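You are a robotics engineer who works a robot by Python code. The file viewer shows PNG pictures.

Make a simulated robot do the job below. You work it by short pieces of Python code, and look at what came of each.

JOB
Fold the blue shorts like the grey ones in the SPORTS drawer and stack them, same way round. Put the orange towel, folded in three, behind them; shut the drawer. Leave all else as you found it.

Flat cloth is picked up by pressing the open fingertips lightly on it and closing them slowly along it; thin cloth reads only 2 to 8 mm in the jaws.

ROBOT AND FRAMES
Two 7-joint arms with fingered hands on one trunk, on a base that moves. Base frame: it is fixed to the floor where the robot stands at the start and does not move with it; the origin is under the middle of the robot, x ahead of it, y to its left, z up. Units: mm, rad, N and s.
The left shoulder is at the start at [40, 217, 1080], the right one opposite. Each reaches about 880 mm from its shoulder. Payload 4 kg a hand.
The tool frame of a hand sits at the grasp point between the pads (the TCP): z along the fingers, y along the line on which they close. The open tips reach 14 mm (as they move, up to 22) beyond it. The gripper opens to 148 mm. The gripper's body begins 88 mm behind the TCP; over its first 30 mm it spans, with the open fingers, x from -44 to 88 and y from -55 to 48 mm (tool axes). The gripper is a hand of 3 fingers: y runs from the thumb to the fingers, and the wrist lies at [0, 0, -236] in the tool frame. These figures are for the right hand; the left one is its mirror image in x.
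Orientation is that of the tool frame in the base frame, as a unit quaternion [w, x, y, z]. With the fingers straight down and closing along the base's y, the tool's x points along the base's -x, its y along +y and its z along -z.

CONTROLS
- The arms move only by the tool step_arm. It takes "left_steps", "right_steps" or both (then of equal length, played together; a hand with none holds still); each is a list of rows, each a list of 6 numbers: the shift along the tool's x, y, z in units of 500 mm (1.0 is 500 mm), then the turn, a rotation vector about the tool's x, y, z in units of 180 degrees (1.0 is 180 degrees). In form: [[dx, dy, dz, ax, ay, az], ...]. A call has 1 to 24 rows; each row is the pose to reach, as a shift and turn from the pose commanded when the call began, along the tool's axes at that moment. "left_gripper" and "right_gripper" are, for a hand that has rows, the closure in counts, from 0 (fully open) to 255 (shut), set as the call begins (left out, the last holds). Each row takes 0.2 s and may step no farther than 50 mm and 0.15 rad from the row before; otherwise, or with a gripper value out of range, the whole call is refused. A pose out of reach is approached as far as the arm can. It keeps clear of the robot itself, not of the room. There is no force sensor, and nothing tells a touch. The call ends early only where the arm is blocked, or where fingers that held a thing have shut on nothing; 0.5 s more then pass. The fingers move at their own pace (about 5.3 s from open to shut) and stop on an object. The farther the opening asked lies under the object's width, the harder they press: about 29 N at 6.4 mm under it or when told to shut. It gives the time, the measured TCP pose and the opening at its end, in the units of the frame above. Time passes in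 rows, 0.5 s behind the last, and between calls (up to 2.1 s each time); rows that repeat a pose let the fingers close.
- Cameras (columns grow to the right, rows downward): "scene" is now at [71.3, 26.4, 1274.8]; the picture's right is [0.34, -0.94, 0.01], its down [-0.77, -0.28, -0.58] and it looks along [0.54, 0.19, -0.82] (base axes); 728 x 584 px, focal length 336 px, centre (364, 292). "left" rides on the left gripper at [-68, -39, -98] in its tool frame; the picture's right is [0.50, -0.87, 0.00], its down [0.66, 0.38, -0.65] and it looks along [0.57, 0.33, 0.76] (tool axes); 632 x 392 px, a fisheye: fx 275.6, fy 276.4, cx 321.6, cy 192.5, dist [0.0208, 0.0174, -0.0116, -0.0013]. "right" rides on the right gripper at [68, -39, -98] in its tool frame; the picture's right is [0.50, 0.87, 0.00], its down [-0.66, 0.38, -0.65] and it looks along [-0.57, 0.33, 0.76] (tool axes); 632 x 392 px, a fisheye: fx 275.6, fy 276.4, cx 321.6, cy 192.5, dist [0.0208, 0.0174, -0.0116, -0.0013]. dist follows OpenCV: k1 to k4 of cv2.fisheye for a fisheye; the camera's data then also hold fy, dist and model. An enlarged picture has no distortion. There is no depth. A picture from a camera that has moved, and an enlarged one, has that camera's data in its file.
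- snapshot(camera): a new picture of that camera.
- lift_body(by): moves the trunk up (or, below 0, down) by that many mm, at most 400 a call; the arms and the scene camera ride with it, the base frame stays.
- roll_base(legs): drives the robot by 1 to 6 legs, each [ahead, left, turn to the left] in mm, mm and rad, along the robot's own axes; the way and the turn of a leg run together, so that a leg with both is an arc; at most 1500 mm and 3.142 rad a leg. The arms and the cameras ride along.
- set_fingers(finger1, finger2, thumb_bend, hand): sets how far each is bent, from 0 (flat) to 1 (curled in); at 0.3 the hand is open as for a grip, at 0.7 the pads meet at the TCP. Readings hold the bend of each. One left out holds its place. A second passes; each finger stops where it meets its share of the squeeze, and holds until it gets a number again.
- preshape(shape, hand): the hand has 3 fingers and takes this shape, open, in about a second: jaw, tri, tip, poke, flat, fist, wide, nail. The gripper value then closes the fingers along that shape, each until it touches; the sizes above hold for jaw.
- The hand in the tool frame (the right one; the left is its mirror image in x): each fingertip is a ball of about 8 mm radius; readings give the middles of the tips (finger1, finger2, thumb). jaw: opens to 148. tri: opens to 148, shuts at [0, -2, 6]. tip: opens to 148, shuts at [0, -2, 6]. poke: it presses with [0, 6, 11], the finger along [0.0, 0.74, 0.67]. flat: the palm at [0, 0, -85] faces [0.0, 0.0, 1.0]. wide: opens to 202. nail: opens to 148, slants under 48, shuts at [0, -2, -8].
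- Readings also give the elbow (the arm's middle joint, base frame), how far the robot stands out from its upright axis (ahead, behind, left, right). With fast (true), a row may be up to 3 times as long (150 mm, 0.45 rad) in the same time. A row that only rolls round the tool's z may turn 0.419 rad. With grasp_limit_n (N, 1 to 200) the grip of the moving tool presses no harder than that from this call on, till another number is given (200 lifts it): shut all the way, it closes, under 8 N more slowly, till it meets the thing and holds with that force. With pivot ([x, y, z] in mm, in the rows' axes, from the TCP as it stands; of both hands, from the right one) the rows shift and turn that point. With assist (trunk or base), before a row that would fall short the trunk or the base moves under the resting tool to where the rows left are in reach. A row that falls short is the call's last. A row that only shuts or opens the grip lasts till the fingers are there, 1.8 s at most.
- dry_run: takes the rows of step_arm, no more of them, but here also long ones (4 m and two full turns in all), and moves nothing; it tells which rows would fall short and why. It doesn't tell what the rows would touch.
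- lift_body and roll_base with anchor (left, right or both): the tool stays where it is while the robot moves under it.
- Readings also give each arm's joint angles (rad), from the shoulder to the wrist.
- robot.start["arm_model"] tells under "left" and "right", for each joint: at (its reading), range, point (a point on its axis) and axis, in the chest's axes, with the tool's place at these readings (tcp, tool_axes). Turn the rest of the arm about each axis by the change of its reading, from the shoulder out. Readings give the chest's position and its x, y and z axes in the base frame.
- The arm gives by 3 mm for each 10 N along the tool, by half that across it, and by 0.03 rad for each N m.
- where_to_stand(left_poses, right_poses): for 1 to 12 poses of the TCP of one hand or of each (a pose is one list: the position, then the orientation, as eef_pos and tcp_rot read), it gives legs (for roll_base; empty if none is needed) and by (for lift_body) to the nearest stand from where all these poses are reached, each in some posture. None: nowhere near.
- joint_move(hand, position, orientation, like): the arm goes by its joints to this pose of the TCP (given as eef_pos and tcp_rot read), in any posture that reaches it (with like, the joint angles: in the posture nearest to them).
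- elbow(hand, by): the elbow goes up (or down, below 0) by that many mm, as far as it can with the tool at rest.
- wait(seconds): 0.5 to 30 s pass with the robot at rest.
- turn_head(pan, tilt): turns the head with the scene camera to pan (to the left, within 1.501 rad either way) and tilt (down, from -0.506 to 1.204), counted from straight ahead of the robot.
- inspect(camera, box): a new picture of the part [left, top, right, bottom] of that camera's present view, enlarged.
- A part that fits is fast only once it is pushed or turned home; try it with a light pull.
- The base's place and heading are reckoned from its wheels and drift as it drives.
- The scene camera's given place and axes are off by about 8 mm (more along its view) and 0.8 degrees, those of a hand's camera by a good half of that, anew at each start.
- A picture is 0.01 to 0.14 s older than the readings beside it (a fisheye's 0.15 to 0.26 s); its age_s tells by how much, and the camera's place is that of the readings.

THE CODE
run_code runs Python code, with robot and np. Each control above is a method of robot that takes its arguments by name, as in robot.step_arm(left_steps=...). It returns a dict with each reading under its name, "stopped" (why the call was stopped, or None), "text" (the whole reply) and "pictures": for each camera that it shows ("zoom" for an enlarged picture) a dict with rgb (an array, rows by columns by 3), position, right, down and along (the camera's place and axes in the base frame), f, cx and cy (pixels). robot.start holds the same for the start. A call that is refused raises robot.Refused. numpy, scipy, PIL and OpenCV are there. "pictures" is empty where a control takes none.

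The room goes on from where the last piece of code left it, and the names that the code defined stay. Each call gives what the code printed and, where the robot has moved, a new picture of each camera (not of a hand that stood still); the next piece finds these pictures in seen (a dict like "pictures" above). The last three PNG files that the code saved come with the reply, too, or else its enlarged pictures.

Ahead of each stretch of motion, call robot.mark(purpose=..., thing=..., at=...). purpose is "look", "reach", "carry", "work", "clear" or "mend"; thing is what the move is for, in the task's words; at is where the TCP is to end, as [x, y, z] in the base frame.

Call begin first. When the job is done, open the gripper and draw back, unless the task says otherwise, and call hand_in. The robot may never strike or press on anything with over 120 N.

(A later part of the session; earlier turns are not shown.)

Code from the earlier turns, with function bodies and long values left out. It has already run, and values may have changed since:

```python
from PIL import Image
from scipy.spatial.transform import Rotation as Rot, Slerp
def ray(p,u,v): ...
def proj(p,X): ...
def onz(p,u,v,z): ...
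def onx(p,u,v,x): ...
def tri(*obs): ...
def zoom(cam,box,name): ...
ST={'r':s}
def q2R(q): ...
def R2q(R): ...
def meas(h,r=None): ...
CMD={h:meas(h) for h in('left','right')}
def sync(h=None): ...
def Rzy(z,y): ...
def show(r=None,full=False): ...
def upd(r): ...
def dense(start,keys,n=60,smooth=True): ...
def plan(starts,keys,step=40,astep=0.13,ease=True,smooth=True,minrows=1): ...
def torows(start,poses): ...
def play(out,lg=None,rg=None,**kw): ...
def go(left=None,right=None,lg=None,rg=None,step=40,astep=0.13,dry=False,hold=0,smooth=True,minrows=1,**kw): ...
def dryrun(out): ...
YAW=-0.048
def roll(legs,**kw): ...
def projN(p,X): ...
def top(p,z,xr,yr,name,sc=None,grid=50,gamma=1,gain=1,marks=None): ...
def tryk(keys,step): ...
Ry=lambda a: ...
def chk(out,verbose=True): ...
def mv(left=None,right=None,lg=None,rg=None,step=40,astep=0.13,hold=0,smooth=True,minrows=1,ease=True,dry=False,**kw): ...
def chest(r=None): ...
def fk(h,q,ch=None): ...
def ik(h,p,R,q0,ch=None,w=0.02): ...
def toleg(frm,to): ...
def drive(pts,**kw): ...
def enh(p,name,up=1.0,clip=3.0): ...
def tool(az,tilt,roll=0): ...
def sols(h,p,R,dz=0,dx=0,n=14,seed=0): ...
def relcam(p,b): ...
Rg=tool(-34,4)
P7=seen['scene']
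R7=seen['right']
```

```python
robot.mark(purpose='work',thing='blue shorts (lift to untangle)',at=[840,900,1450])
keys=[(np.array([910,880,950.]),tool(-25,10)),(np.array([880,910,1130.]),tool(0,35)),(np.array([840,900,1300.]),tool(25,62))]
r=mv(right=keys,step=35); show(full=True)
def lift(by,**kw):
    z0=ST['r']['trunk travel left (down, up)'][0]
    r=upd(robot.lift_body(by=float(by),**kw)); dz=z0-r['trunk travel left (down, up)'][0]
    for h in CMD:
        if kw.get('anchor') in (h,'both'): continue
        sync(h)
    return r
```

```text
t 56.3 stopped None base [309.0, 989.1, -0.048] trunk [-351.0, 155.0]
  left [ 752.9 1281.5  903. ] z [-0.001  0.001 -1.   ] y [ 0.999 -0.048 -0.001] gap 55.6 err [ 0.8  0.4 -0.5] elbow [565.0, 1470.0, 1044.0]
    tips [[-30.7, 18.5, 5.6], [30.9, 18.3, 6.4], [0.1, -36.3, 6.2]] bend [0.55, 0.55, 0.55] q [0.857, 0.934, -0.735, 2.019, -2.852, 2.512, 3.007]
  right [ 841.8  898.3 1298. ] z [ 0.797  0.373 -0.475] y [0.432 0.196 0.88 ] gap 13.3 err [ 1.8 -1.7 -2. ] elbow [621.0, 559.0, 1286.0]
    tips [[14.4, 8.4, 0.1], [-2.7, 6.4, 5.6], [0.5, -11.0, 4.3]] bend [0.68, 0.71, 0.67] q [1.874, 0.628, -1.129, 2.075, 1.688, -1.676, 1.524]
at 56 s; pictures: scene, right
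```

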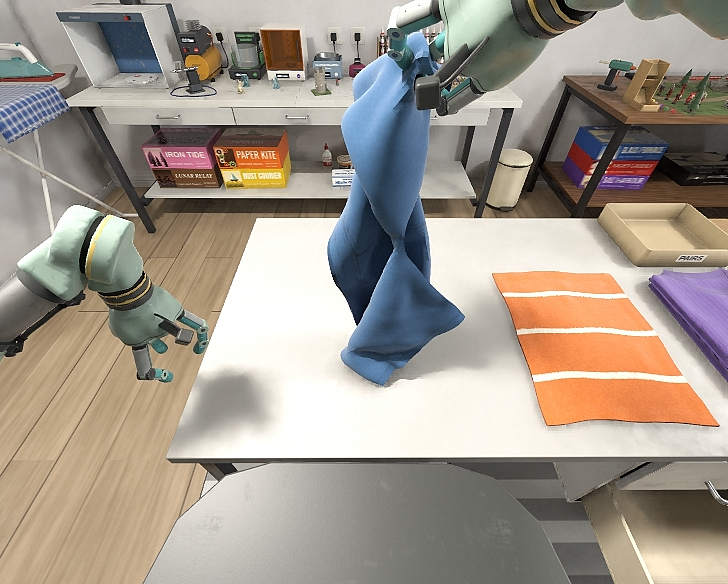

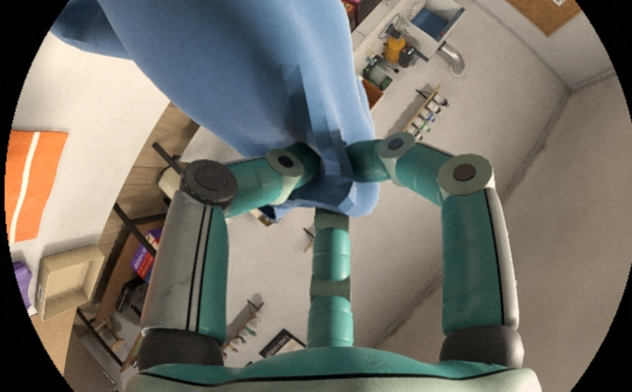

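```python
za=zoom('scene',[250,20,530,400],'z1.png')
robot.mark(purpose='work',thing='blue shorts (lift to untangle)',at=[840,900,1450])
r=lift(150); show(full=True)
zb=zoom('scene',[230,20,530,420],'z2.png')
```

```text
t 61.3 stopped None base [309.0, 989.1, -0.048] trunk [-501.0, 5.0]
  left [ 753.6 1281.6 1052.1] z [-0.001  0.001 -1.   ] y [ 0.999 -0.048 -0.001] gap 55.6 err [0. 0. 0.] elbow [564.0, 1470.0, 1194.0]
    tips [[-30.7, 18.5, 5.6], [30.9, 18.3, 6.4], [0.1, -36.3, 6.2]] bend [0.55, 0.55, 0.55] q [0.852, 0.934, -0.733, 2.019, -2.85, 2.506, 3.009]
  right [ 842.1  897.7 1446.4] z [ 0.801  0.37  -0.471] y [0.428 0.197 0.882] gap 13.3 err [0. 0. 0.] elbow [622.0, 559.0, 1433.0]
    tips [[14.4, 8.4, 0.1], [-2.7, 6.4, 5.6], [0.5, -11.0, 4.3]] bend [0.68, 0.71, 0.67] q [1.859, 0.625, -1.114, 2.086, 1.682, -1.695, 1.532]
at 61 s; pictures: scene, right, left, z1.png, z2.png
```

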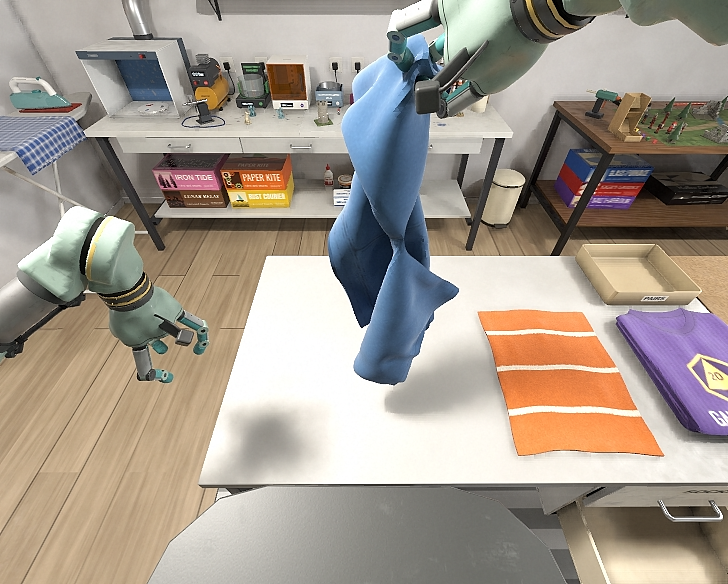

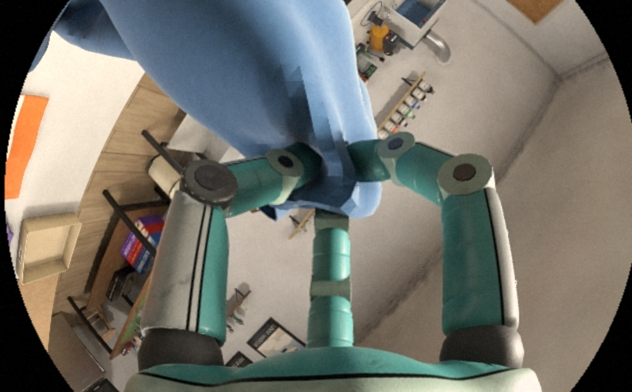

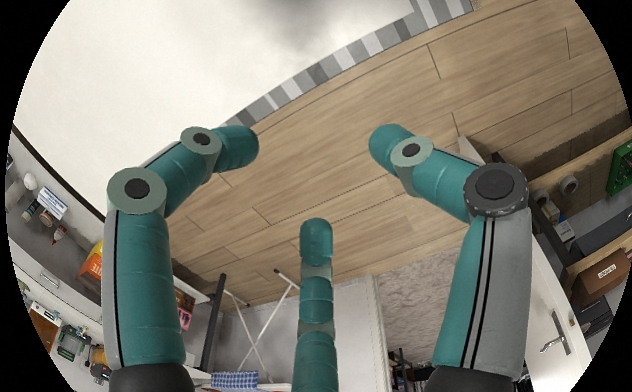

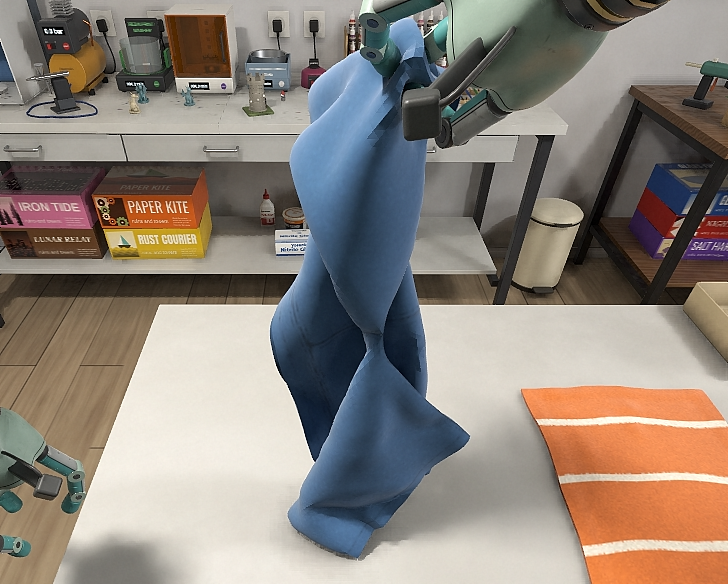

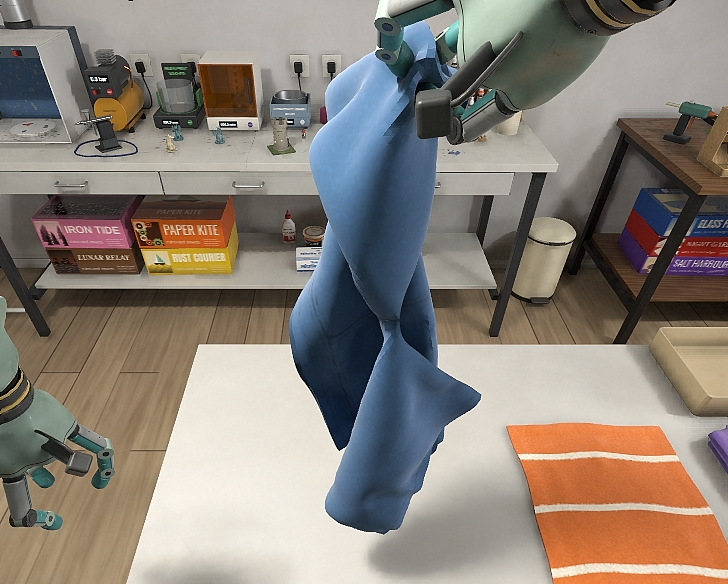

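```python
P8=seen['scene'];R8=seen['right']
zc=zoom('scene',[305,185,475,395],'z1.png'); 
g=dict(zc); g['rgb']=(255*(zc['rgb']/255.)**0.65).astype(np.uint8); enh(g,'z1.png',1.7,2.5)
zd_=zoom('scene',[315,195,405,335],'z2.png')
g=dict(zd_); g['rgb']=(255*(zd_['rgb']/255.)**0.55).astype(np.uint8); enh(g,'z2.png',1.5,3)
ze=zoom('right',[20,0,260,160],'z3.png')
```

```text
at 64 s; pictures: z1.png, z2.png, z3.png
```

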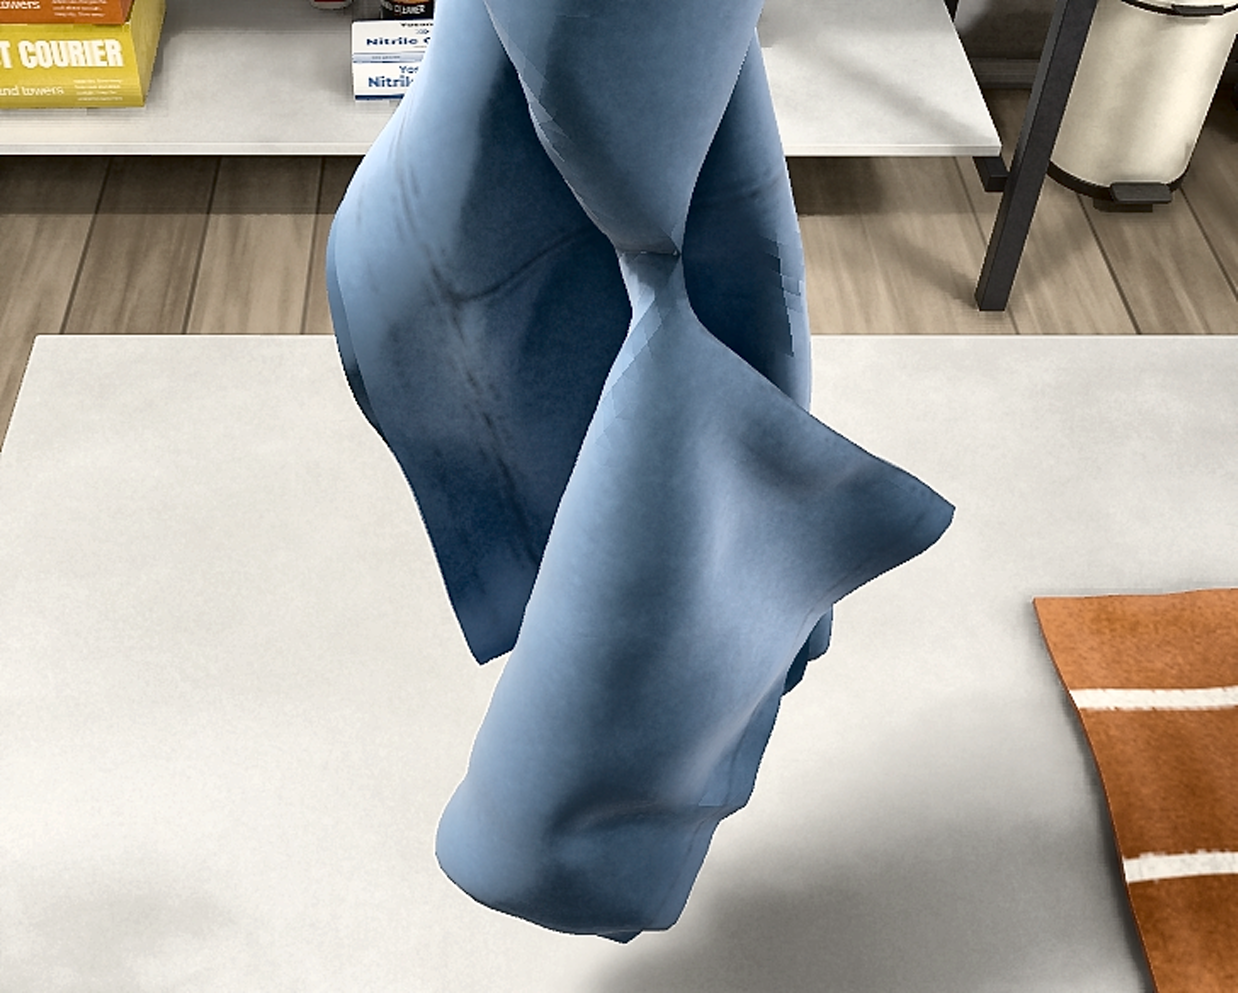

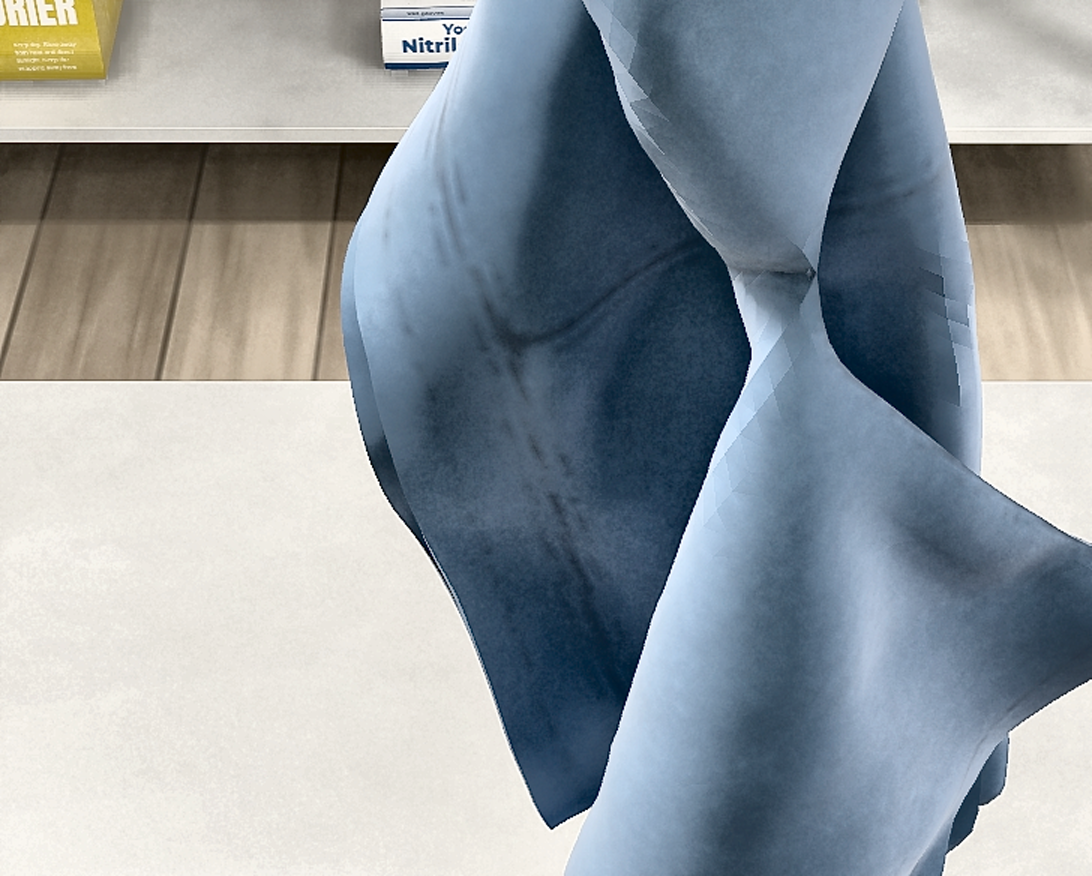

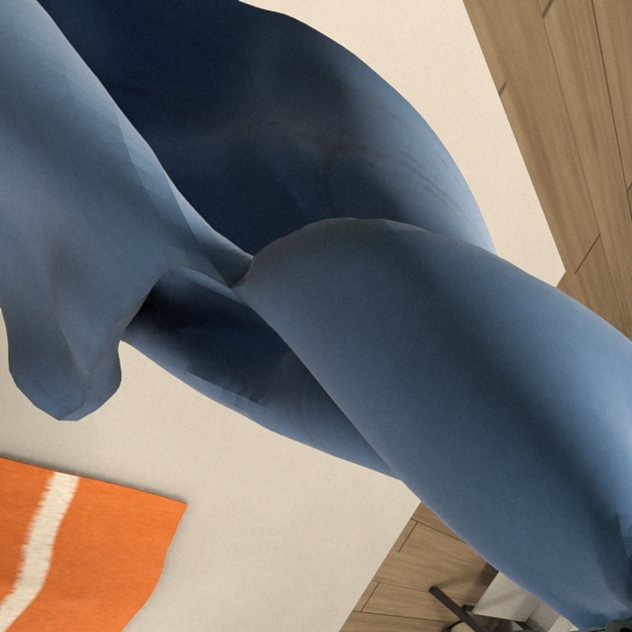

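```python
print('band mid',tri((zc,460/1.7,297/1.7),(ze,322,145)))
print('crotch',tri((zc,678/1.7,253/1.7),(ze,238,290)))
print('hem corner',tri((zc,955/1.7,510/1.7),(ze,62,420)))
print('seam right',tri((zc,780/1.7,182/1.7),(ze,305,410)))
for x in (850,900,950,1000): print(x,'waist corner',onx(zc,482/1.7,663/1.7,x),proj(R8,onx(zc,482/1.7,663/1.7,x)),'bulge',onx(zc,330/1.7,250/1.7,x),'bottom',onx(zc,627/1.7,940/1.7,x-150))
R9=robot.snapshot(camera='right')['pictures']['right']; P9=robot.snapshot(camera='scene')['pictures']['scene']
Image.fromarray((255*(R9['rgb']/255.)**0.7).astype(np.uint8)).resize((1264,784),Image.LANCZOS).save('z1.png')
zf=zoom('scene',[320,20,460,260],'z2.png')
```

```text
band mid (array([ 836.664,  968.856, 1209.64 ]), [0.7, 0.7])
crotch (array([ 816.852,  903.074, 1240.607]), [0.9, 0.9])
hem corner (array([ 853.3  ,  772.92 , 1079.809]), [1.0, 1.0])
seam right (array([ 836.37 ,  874.068, 1252.687]), [5.6, 5.6])
850 waist corner [850.    962.8   997.797] [ 89.434 -71.972] bulge [ 850.    1011.876 1220.861] bottom [ 700.     917.926 1026.586]
900 waist corner [900.    960.845 934.217] [ 98.193 -59.462] bulge [ 900.    1015.666 1183.394] bottom [750.    906.816 933.783]
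950 waist corner [950.    958.89  870.636] [105.197 -49.642] bulge [ 950.    1019.456 1145.928] bottom [800.    895.705 840.98 ]
1000 waist corner [1000.     956.935  807.056] [110.84  -41.824] bulge [1000.    1023.247 1108.461] bottom [850.    884.595 748.177]
at 64 s; pictures: z1.png, z2.png
```

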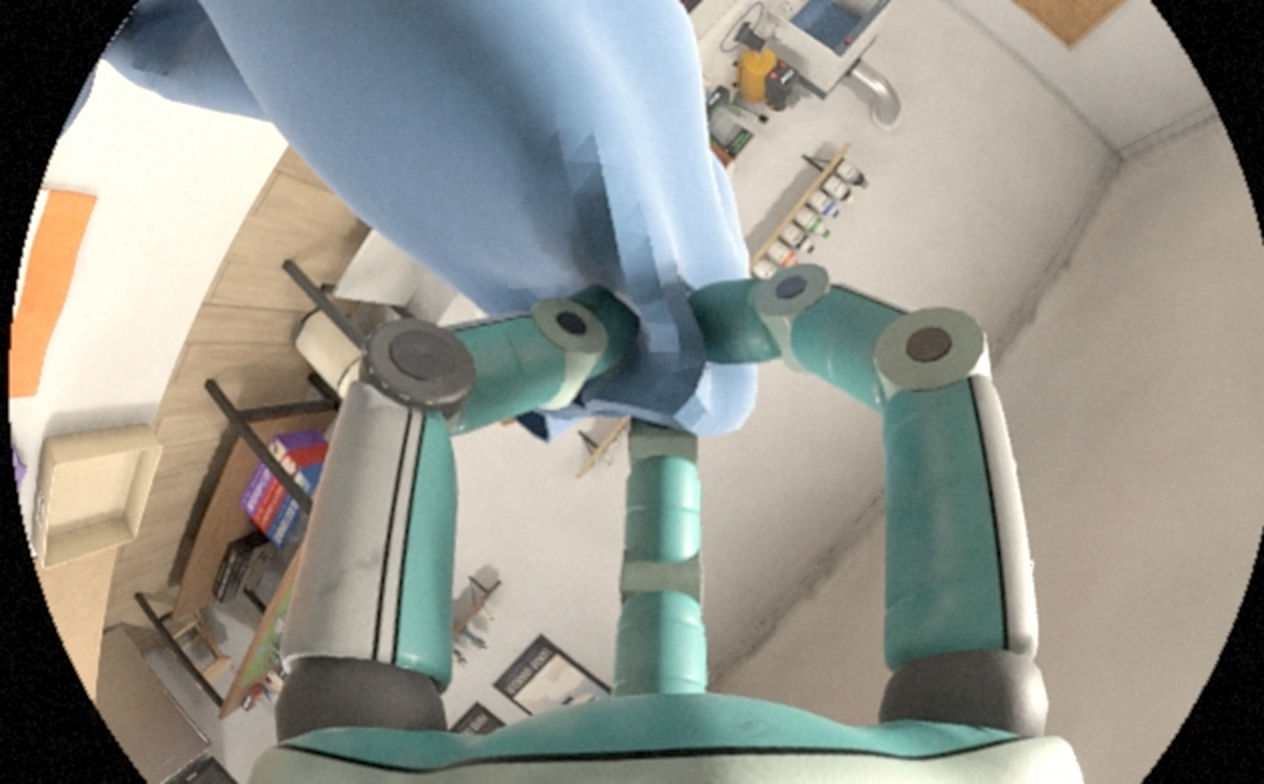

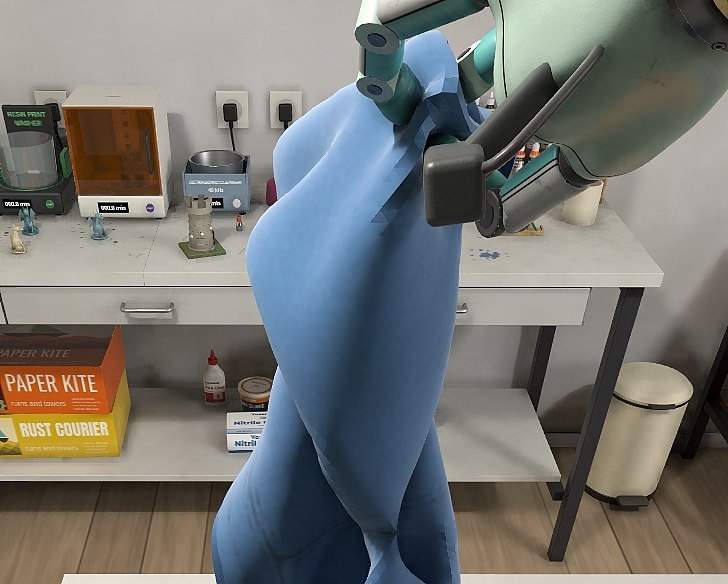

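```python
RL=Rzy([0.15,-1,-0.15],[1,0,0])
S=sols('left',(815,1130,1055),RL,n=20)
for q in S: print(q, fk('left',q)[2][3])
print('later');
for q in sols('left',(760,1170,1330),tool(0,30),n=14): print(q)
```

```text
[ 1.137  1.051 -1.729  1.609 -2.812 -0.901 -0.41 ] [ 582.647 1490.413 1238.005]
[ 0.544  0.947 -0.802  1.609 -0.899  1.04   2.78 ] [ 531.306 1474.506 1143.622]
[ 0.532  0.94  -0.781  1.609  2.786 -1.048  0.211] [ 530.083 1473.327 1140.974]
later
[ 1.773  0.749 -0.946  2.295 -2.759  2.812 -2.866]
[ 1.795  0.76  -0.977  2.295  2.812 -2.731  2.7  ]
at 64 s; pictures: none, as the robot has not moved
```

```python
RL=Rzy([0.15,-1,-0.2],[1,0,0])
robot.mark(purpose='reach',thing='blue shorts (waistband corner)',at=[835,955,1030])
r=mv(left=[(np.array([815,1110,1060.]),RL)],lg=130); show(full=True)
P10=seen['scene']
```

```text
t 67.9 stopped None base [309.0, 989.1, -0.048] trunk [-501.0, 5.0]
  left [ 813.5 1108.8 1059.7] z [ 0.144 -0.97  -0.193] y [0.99  0.141 0.028] gap 71.8 err [-1.5 -1.2 -0.3] elbow [515.0, 1290.0, 1012.0]
    tips [[-38.2, 22.0, 5.6], [37.9, 22.3, 5.8], [1.0, -44.1, 5.7]] bend [0.51, 0.51, 0.51] q [0.358, 0.258, 0.206, 1.604, -2.246, 2.044, 2.85]
  right [ 841.5  898.  1448.1] z [ 0.801  0.37  -0.471] y [0.428 0.197 0.882] gap 13.3 err [-0.6  0.3  1.7] elbow [623.0, 560.0, 1434.0]
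    tips [[14.4, 8.4, 0.1], [-3.2, 6.0, 7.1], [0.5, -11.0, 4.3]] bend [0.68, 0.71, 0.67] q [1.864, 0.623, -1.114, 2.08, 1.688, -1.696, 1.532]
at 68 s; pictures: scene, left
```

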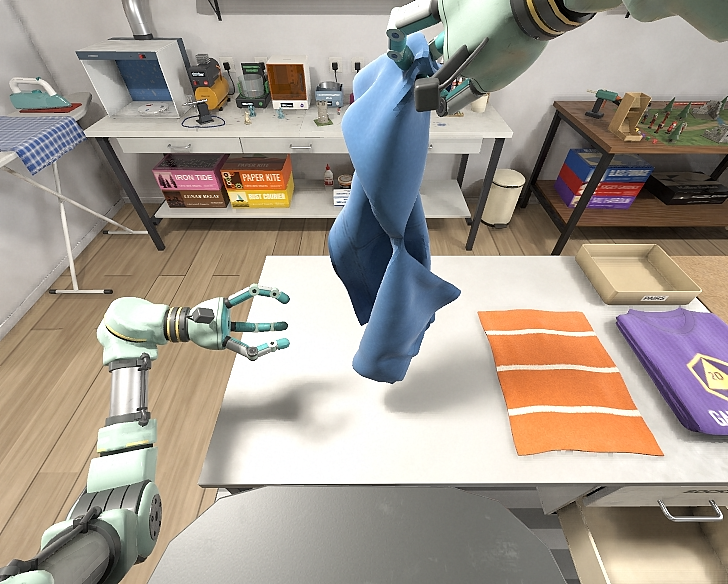

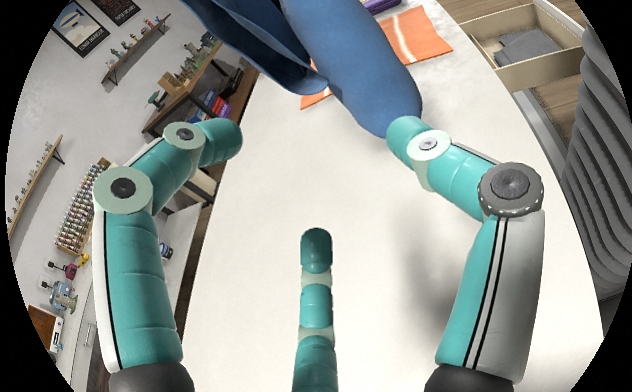

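```python
L10=seen['left']
zl=zoom('left',[170,0,430,150],'z1.png')
g=dict(zl); g['rgb']=(255*(zl['rgb']/255.)**0.6).astype(np.uint8); Image.fromarray(g['rgb']).resize((1264,1264),Image.LANCZOS).save('z1.png')
zs=zoom('scene',[315,200,405,340],'z2.png')
Image.fromarray((255*(zs['rgb']/255.)**0.6).astype(np.uint8)).save('z2.png')
print(tri((P10,362,326),(L10,329,84)))
```

```text
(array([ 831.   ,  961.664, 1021.238]), [1.1, 1.1])
at 68 s; pictures: z1.png, z2.png
```

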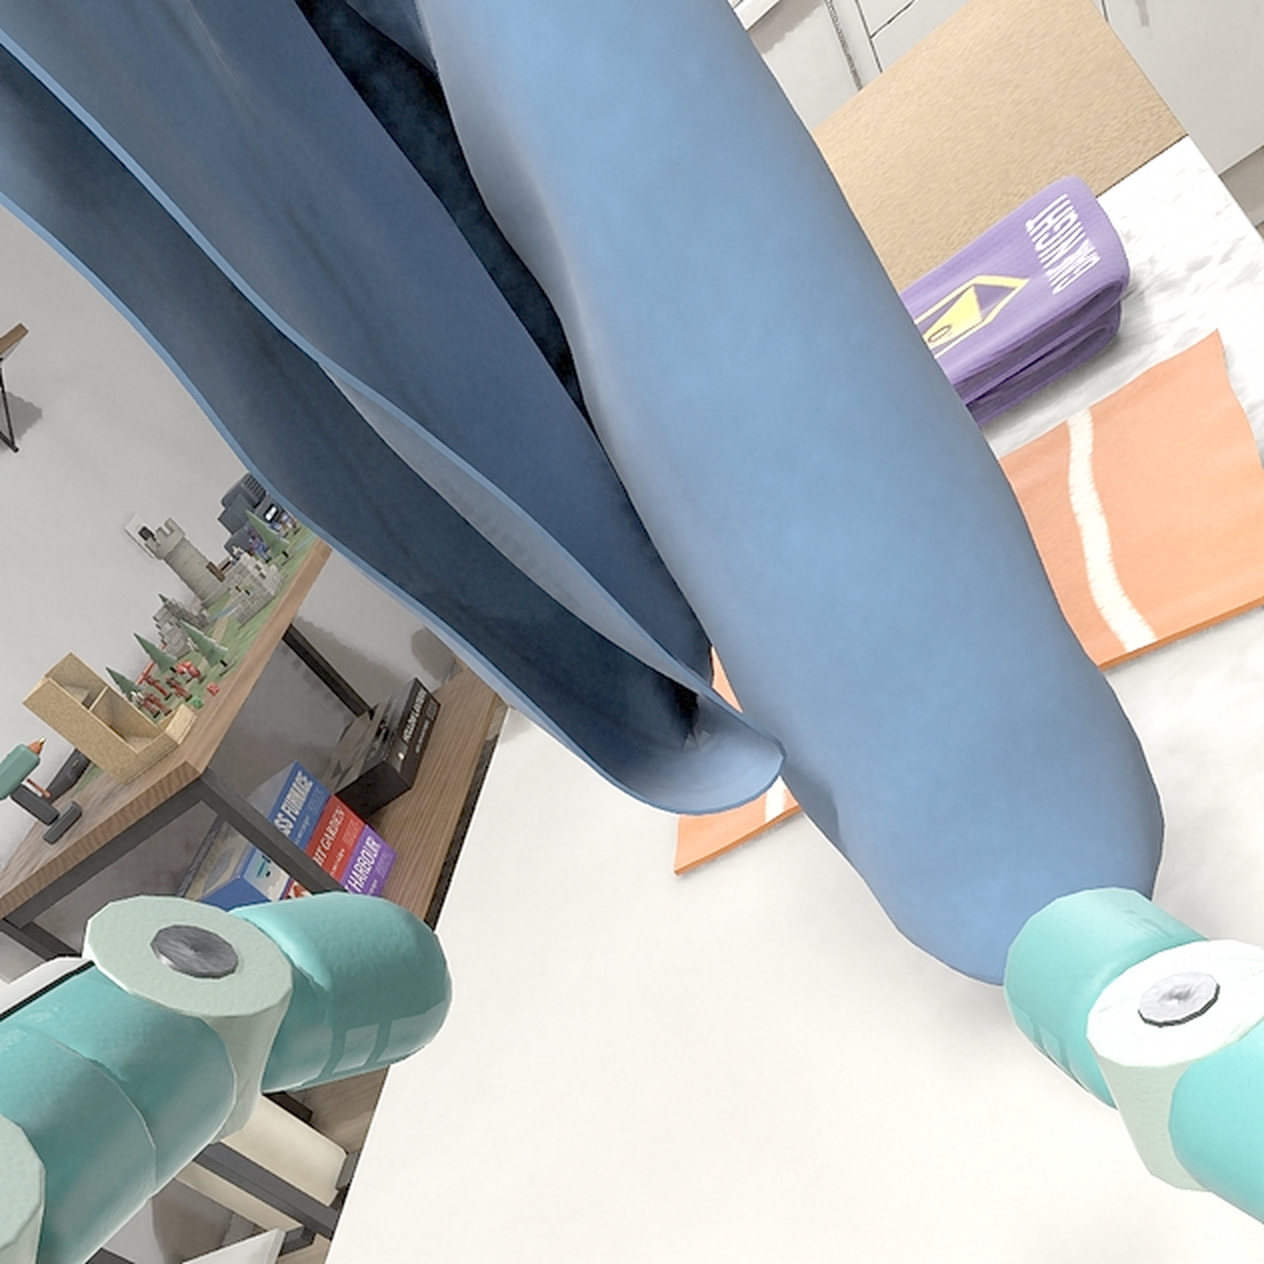

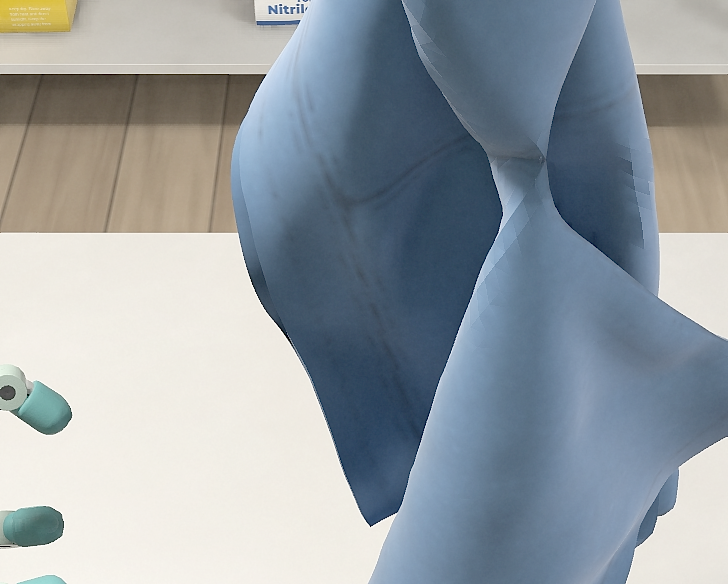

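```python
def oncurve(pa,pts_a,pb,curve_b):
    C=np.array(curve_b,float); t=np.r_[0,np.cumsum(np.linalg.norm(np.diff(C,axis=0),axis=1))]; tt=np.linspace(0,t[-1],150)
    CC=np.c_[np.interp(tt,t,C[:,0]),np.interp(tt,t,C[:,1])]; out=[]
    for a in pts_a:
        best=min((tri((pa,*a),(pb,*c)) for c in CC),key=lambda z:z[1][0]); out.append(best[0]); print(a,best[0].round(0),best[1])
    return np.array(out)
sil=[(371,526),(345,465),(325,415),(308,370),(285,333),(258,285),(240,200)]
print('near'); oncurve(zl,np.array([(783,750),(700,680),(600,585),(450,450),(330,365),(150,180)])/2,zs,sil)
print('far'); oncurve(zl,np.array([(700,812),(620,790),(520,700),(420,610),(280,505),(140,330)])/2,zs,sil)
print('side seam'); oncurve(zl,np.array([(695,738)])/2,zs,[(371,526),(402,510),(430,495)])
print('leg left edge'); oncurve(zl,np.array([(720,680),(900,940)])/2,P10,[(395,250),(375,305),(364,335),(352,365),(360,376),(380,381)])
```

```text
near
[391.5 375. ] [ 830.  964. 1027.] [0.0, 0.0]
[350. 340.] [ 834.  972. 1053.] [0.1, 0.1]
[300.  292.5] [ 838.  979. 1081.] [0.2, 0.2]
[225. 225.] [ 843.  988. 1114.] [0.1, 0.1]
[165.  182.5] [ 847.  997. 1132.] [0.0, 0.0]
[75. 90.] [ 847. 1006. 1158.] [0.2, 0.2]
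far
[350. 406.] [ 853.  970. 1026.] [0.2, 0.2]
[310. 395.] [ 862.  977. 1044.] [0.2, 0.2]
[260. 350.] [ 864.  984. 1074.] [0.0, 0.0]
[210. 305.] [ 865.  991. 1098.] [0.0, 0.0]
[140.  252.5] [ 867. 1002. 1124.] [0.2, 0.2]
[ 70. 165.] [ 862. 1008. 1149.] [0.1, 0.1]
side seam
[347.5 369. ] [ 853.  933. 1021.] [5.6, 5.6]
leg left edge
[360. 340.] [ 840.  943. 1039.] [0.3, 0.3]
[450. 470.] [829. 965. 963.] [0.3, 0.3]
at 68 s; pictures: none, as the robot has not moved
```

```python
for q in [(395,250),(375,305),(364,335),(352,365)]: print(q,[onx(P10,*q,x).round(0) for x in (770,800,830)])
RL2=Rzy([0.06,-1,0.03],[1,0,0])
r=mv(left=[(np.array([856,1025,1058.]),RL2),(np.array([861,961,1058.]),RL2)],step=[35,22]); show(full=True)
```

```text
(395, 250) [array([ 770.,  920., 1258.]), array([ 800.,  915., 1233.]), array([ 830.,  910., 1209.])]
(375, 305) [array([ 770.,  944., 1149.]), array([ 800.,  941., 1115.]), array([ 830.,  938., 1081.])]
(364, 335) [array([ 770.,  961., 1072.]), array([ 800.,  959., 1032.]), array([830., 958., 991.])]
(352, 365) [array([770., 984., 978.]), array([800., 984., 929.]), array([830., 985., 880.])]
t 70.4 stopped None base [309.0, 989.1, -0.048] trunk [-501.0, 5.0]
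  left [ 859.1  959.5 1057.5] z [ 0.056 -0.998  0.03 ] y [ 0.998  0.056 -0.003] gap 71.8 err [-1.9 -1.5 -0.5] elbow [563.0, 1184.0, 1026.0]
    tips [[-38.2, 22.0, 5.6], [37.9, 22.3, 5.8], [1.0, -44.1, 5.7]] bend [0.51, 0.51, 0.51] q [0.508, -0.021, 0.112, 1.255, -2.224, 1.895, 2.717]
  right [ 841.6  896.9 1448. ] z [ 0.8    0.372 -0.471] y [0.428 0.196 0.882] gap 13.3 err [-0.5 -0.8  1.6] elbow [622.0, 560.0, 1434.0]
    tips [[14.4, 8.4, 0.1], [-3.2, 6.0, 7.1], [0.5, -11.0, 4.3]] bend [0.68, 0.71, 0.67] q [1.866, 0.621, -1.114, 2.08, 1.689, -1.698, 1.534]
at 70 s; pictures: scene, left
```

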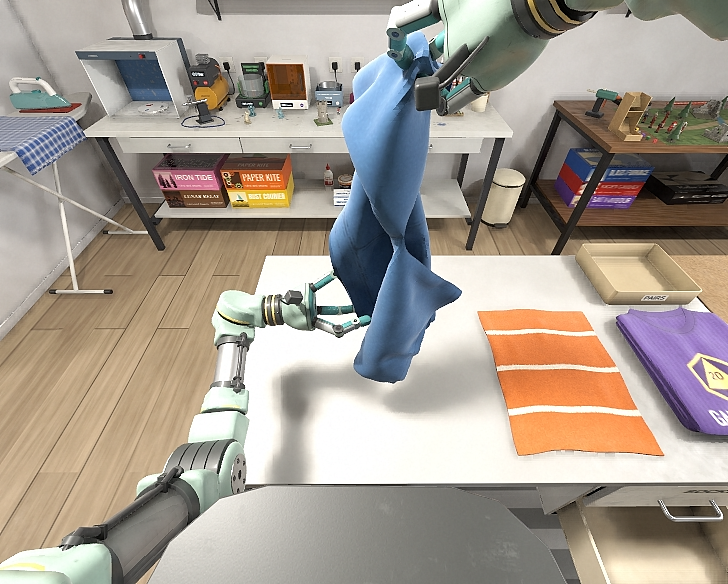

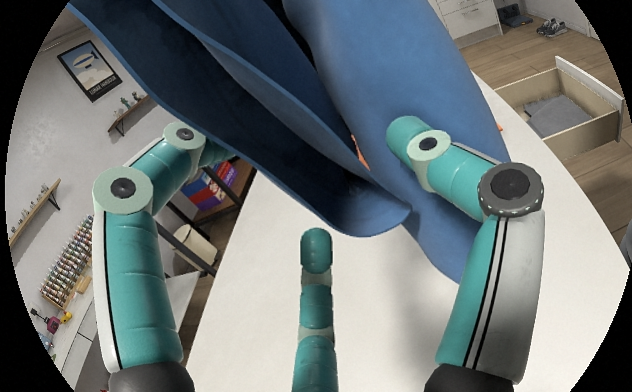

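```python
r=mv(left=[(np.array([860,957,1058.]),RL2)],lg=255,minrows=12); show(full=True)
```

```text
t 76.6 stopped None base [309.0, 989.1, -0.048] trunk [-501.0, 5.0]
  left [ 858.6  956.3 1057.4] z [ 0.056 -0.998  0.03 ] y [ 0.998  0.056 -0.003] gap 0.0 err [-1.4 -0.7 -0.6] elbow [562.0, 1182.0, 1025.0]
    tips [[-7.7, 5.8, 6.8], [6.8, 5.7, 7.5], [0.3, -7.9, 7.0]] bend [0.69, 0.69, 0.7] q [0.508, -0.028, 0.11, 1.257, -2.225, 1.89, 2.721]
  right [ 841.4  897.1 1448. ] z [ 0.8    0.372 -0.471] y [0.428 0.196 0.882] gap 13.3 err [-0.7 -0.6  1.6] elbow [622.0, 560.0, 1434.0]
    tips [[14.4, 8.4, 0.1], [-3.2, 6.0, 7.1], [0.5, -11.0, 4.3]] bend [0.68, 0.71, 0.67] q [1.866, 0.621, -1.114, 2.08, 1.689, -1.698, 1.534]
at 77 s; pictures: scene, left
```

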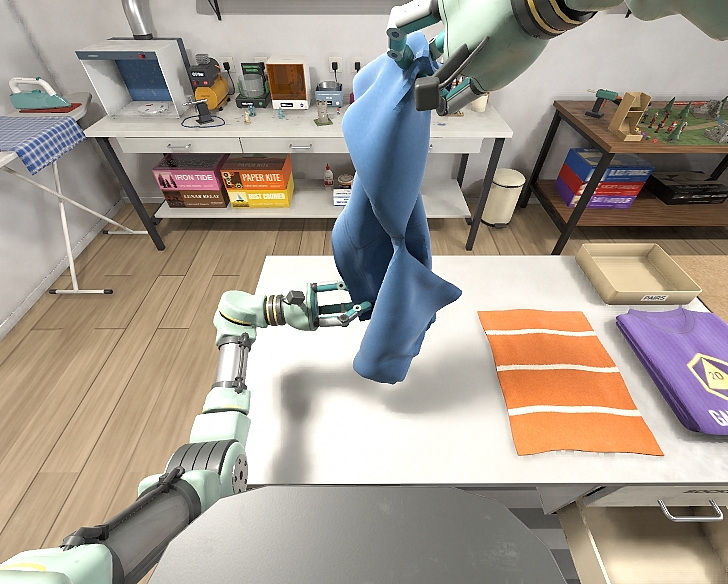

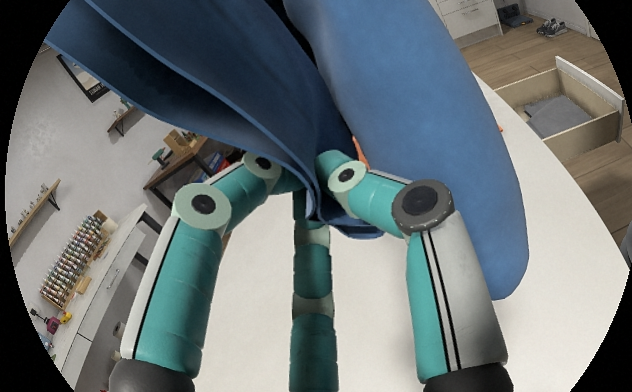

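```python
def track(h,poses,q0=None,ch=None,verbose=True):
    q=np.array(q0 if q0 is not None else ST['r'][h+'_joint angles'],float); res=[]
    for p,R in poses:
        q,e,ea=ik(h,np.array(p,float)+[13,0,-9],R,q,ch,w=0.01); res.append((q,e,ea))
    return res
for nm,p,R,dz in [('hang',(850,1030,1420),tool(-30,60),0),('hang2',(850,1030,1420),Rzy([0.3,-1,-0.3],[1,0,0]),0),('two',(850,1140,1350),tool(0,60),0),('two b',(850,1140,1350),tool(-20,60,0),0),('far',(1080,1140,1270),tool(0,80),0),('mid',(860,1140,1030),tool(0,50),0),('lay',(670,1140,815),tool(0,30),0)]:
    print(nm); [print('  ',q) for q in sols('left',p,R,dz,n=12)]
```

```text
hang
   [ 1.615  0.524 -0.767  2.172 -2.787  2.141 -2.952]
   [ 1.43   0.275 -0.438  2.173  2.812  2.812  2.61 ]
   [ 1.494  0.386 -0.565  2.172  1.975 -2.479  1.786]
hang2
   [ 1.286  0.654 -0.505  1.884 -1.828  1.402 -2.141]
   [ 2.441  0.827 -2.283  1.884 -2.812 -0.487  0.25 ]
   [ 1.288  0.657 -0.51   1.884  2.113 -1.396  1.796]
   [ 2.506  0.783 -2.394  1.884  0.282  0.517  2.952]
two
   [ 1.593  0.662 -0.987  2.408  2.812  2.744 -2.952]
   [ 2.057  0.782 -1.56   2.397 -2.812  2.017 -2.182]
   [ 1.555  0.649 -0.921  2.398  2.113 -2.812  2.573]
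two b
   [ 1.399  0.819 -0.707  2.376 -2.812  2.073 -2.881]
   [ 1.185  0.513 -0.305  2.376  2.812  2.794  2.614]
   [ 1.269  0.68  -0.489  2.376  1.87  -2.366  1.733]
far
   [ 1.025  0.443 -0.718  1.727  2.758  1.398 -2.714]
   [ 1.025  0.443 -0.718  1.727  0.412 -1.397  1.222]
   [ 0.833  0.034 -0.146  1.727  2.646  1.362  2.952]
mid
   [ 0.608  0.629 -0.891  2.265  2.601  1.992 -2.731]
   [ 0.307  0.255 -0.381  2.265  2.421  2.024  2.952]
   [ 0.61   0.63  -0.894  2.265  0.774 -1.991  1.728]
lay
   [ 0.225  0.693 -1.182  2.177  2.535  1.746 -2.351]
   [-0.33   0.056 -0.224  2.177  2.513  1.571  2.952]
   [ 0.225  0.693 -1.182  2.177  0.47  -1.746  1.867]
at 77 s; pictures: none, as the robot has not moved
```

```python
robot.mark(purpose='work',thing='blue shorts (change grip to waistband)',at=[860,1080,1250])
kl=[(np.array([860,1050,1130.]),RL2),(np.array([860,1090,1250.]),Rzy([0.3,-1,0.0],[1,0,0]))]
kr=[(np.array([845,810,1370.]),tool(35,66)),(np.array([850,770,1250.]),tool(45,70))]
r=mv(left=kl,right=kr,step=30); show(full=True)
```

```text
t 79.6 stopped None base [309.0, 989.1, -0.048] trunk [-501.0, 5.0]
  left [ 858.4 1088.2 1250.3] z [ 0.285 -0.959  0.   ] y [0.959 0.285 0.   ] gap 0.0 err [-1.6 -1.8  0.3] elbow [618.0, 1175.0, 1072.0]
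    tips [[-7.7, 5.8, 6.8], [6.1, 6.7, 7.8], [0.3, -7.9, 7.0]] bend [0.69, 0.69, 0.7] q [0.717, -0.072, 0.557, 1.81, -2.749, 2.457, 3.012]
  right [ 849.6  769.  1251.2] z [ 0.661  0.668 -0.342] y [0.243 0.24  0.94 ] gap 13.3 err [-0.4 -1.   1.2] elbow [484.0, 441.0, 1247.0]
    tips [[14.4, 8.4, 0.1], [-3.2, 6.2, 6.1], [0.5, -11.0, 4.3]] bend [0.68, 0.71, 0.67] q [0.984, 1.112, -0.817, 2.089, 1.616, -0.759, 0.232]
at 80 s; pictures: scene, right, left
```

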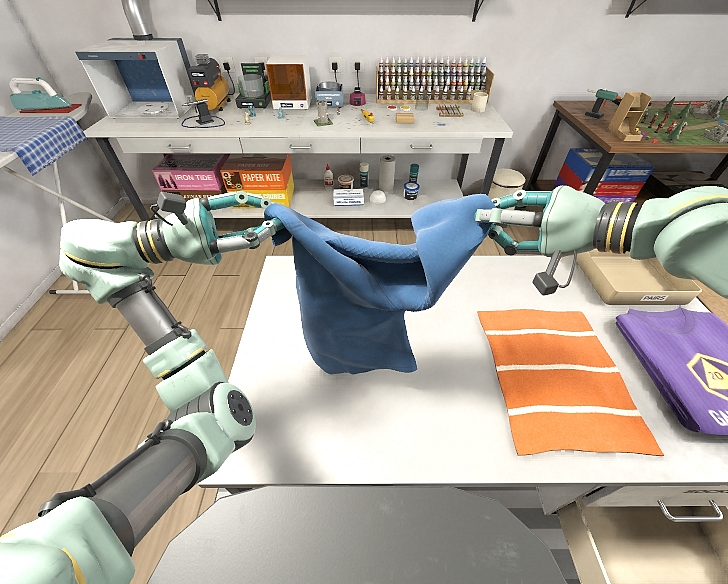

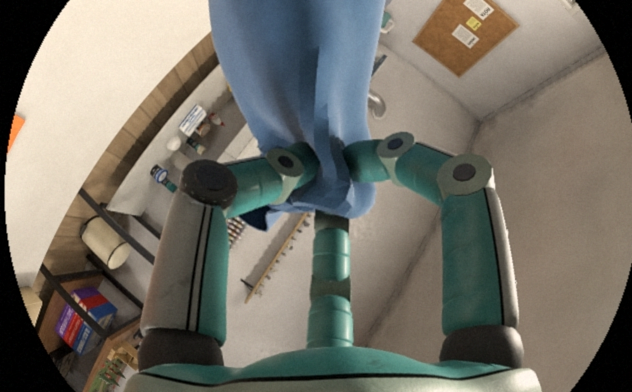

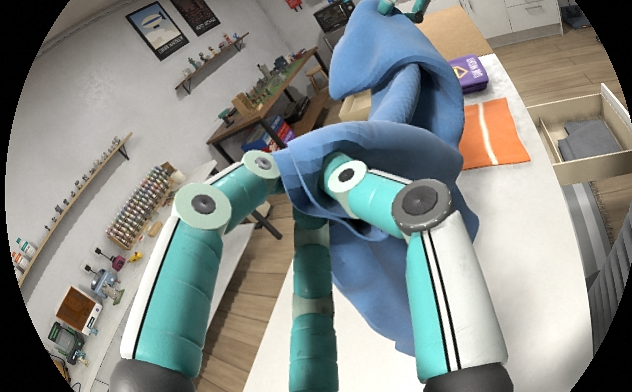

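```python
za=zoom('scene',[250,170,520,390],'z1.png')
robot.mark(purpose='clear',thing='blue shorts (leg hem)',at=[790,700,1200])
pr,Rr=CMD['right']
RR=Rzy([0.35,1,-0.25],[1,0,0])
r=mv(right=[(pr,Rr)],rg=110)
Sl=Slerp([0,1],Rot.concatenate([Rr,RR]))
r=mv(right=[(pr-Rr.apply([0,0,60]),Sl(0.15)),(np.array([790,700,1170.]),RR)],step=30); show(full=True)
```

```text
t 87.5 stopped None base [309.0, 989.1, -0.048] trunk [-501.0, 5.0]
  left [ 858.3 1088.1 1250.1] z [ 0.285 -0.959  0.   ] y [0.959 0.285 0.   ] gap 0.0 err [-1.7 -1.9  0.1] elbow [618.0, 1176.0, 1072.0]
    tips [[-7.7, 5.8, 6.8], [6.1, 6.7, 7.8], [0.3, -7.9, 7.0]] bend [0.69, 0.69, 0.7] q [0.716, -0.07, 0.557, 1.808, -2.747, 2.456, 3.011]
  right [ 789.7  701.8 1170.7] z [ 0.321  0.919 -0.228] y [ 0.947 -0.312  0.075] gap 84.8 err [-0.3  1.8  0.7] elbow [435.0, 431.0, 1219.0]
    tips [[44.2, 25.8, 5.2], [-42.8, 25.3, 6.2], [-0.4, -50.3, 6.2]] bend [0.47, 0.47, 0.47] q [0.651, 1.173, -0.681, 1.684, 2.822, -1.127, 0.445]
at 88 s; pictures: scene, right, left, z1.png
```

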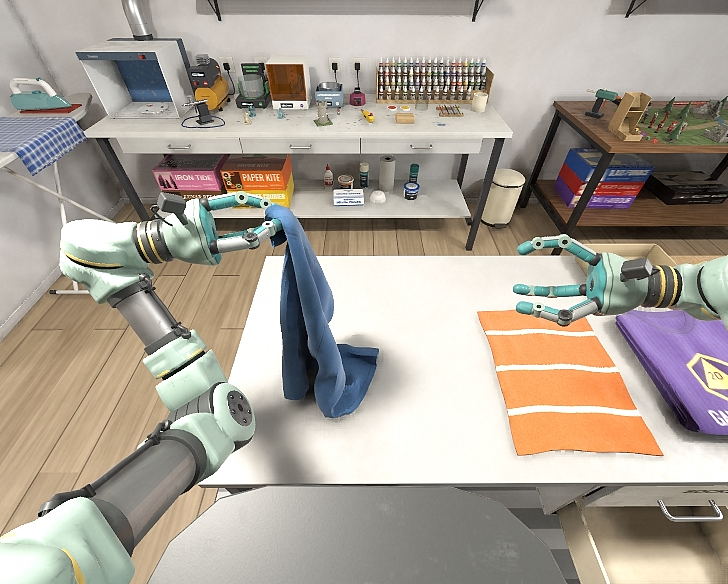

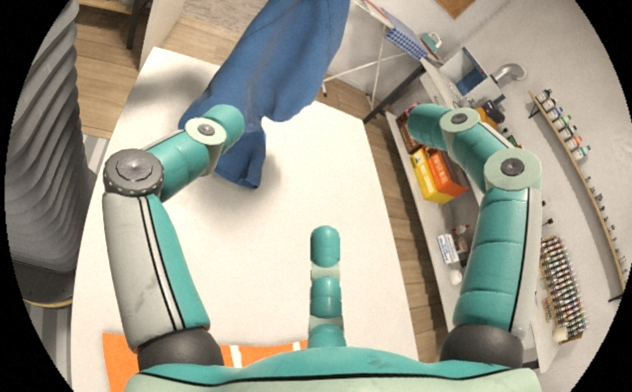

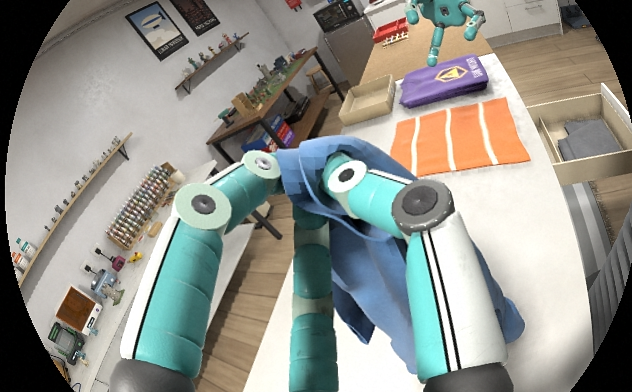

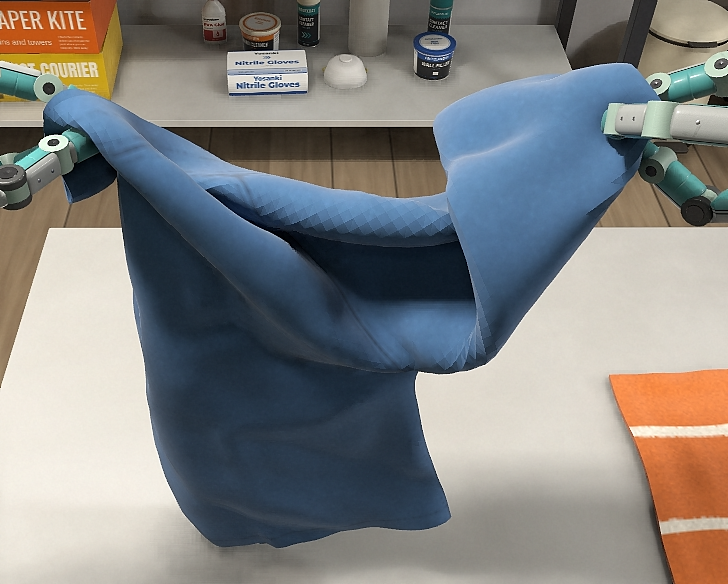

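```python
Rh=tool(-25,68); ph=np.array([850,1020,1450.])
S=sols('left',ph+[13,0,-9],Rh,n=14)
for q in S: print(q)
q0=np.array(ST['r']['left_joint angles'])
qg,e,ea=ik('left',ph+[13,0,-9],Rh,np.array([1.3,0.7,-0.7,2.0,1.6,-1.9,1.5]),w=0.01); print(qg,e,ea)
for t in np.linspace(0,1,11):
    p,R,pts,_=fk('left',q0+(qg-q0)*t); print(round(t,1),p.round(0),R[:,2],R[:,1])
```

```text
[ 1.746  0.574 -0.988  2.202 -2.812  1.933 -2.658]
[ 1.441  0.273 -0.515  2.202  2.812  2.615  2.83 ]
[ 1.489  0.347 -0.602  2.202  1.749 -2.446  1.792]
[ 1.643  0.507 -0.844  2.202  1.631 -2.099  1.744] 0.003331998747072405 2.7684273624176436e-05
0.0 [ 875. 1087. 1239.] [ 0.287 -0.958 -0.004] [ 0.958  0.287 -0.016]
0.1 [ 875. 1071. 1354.] [ 0.267 -0.942  0.203] [0.761 0.336 0.555]
0.2 [ 833. 1065. 1477.] [ 0.108 -0.875  0.473] [0.393 0.474 0.788]
0.3 [ 769. 1079. 1581.] [-0.107 -0.708  0.698] [0.159 0.681 0.715]
0.4 [ 725. 1108. 1658.] [-0.218 -0.477  0.852] [0.146 0.847 0.511]
0.5 [ 725. 1124. 1712.] [-0.129 -0.302  0.945] [0.238 0.915 0.325]
0.6 [ 763. 1102. 1735.] [ 0.125 -0.292  0.948] [0.299 0.922 0.245]
0.7 [ 813. 1048. 1712.] [ 0.43  -0.436  0.79 ] [0.294 0.895 0.334]
0.8 [ 852.  994. 1637.] [ 0.674 -0.59   0.444] [0.276 0.759 0.59 ]
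0.9 [ 868.  981. 1533.] [ 0.806 -0.592 -0.   ] [0.295 0.401 0.867]
1.0 [ 863. 1020. 1441.] [ 0.84  -0.392 -0.375] [ 0.34  -0.158  0.927]
at 88 s; pictures: none, as the robot has not moved
```

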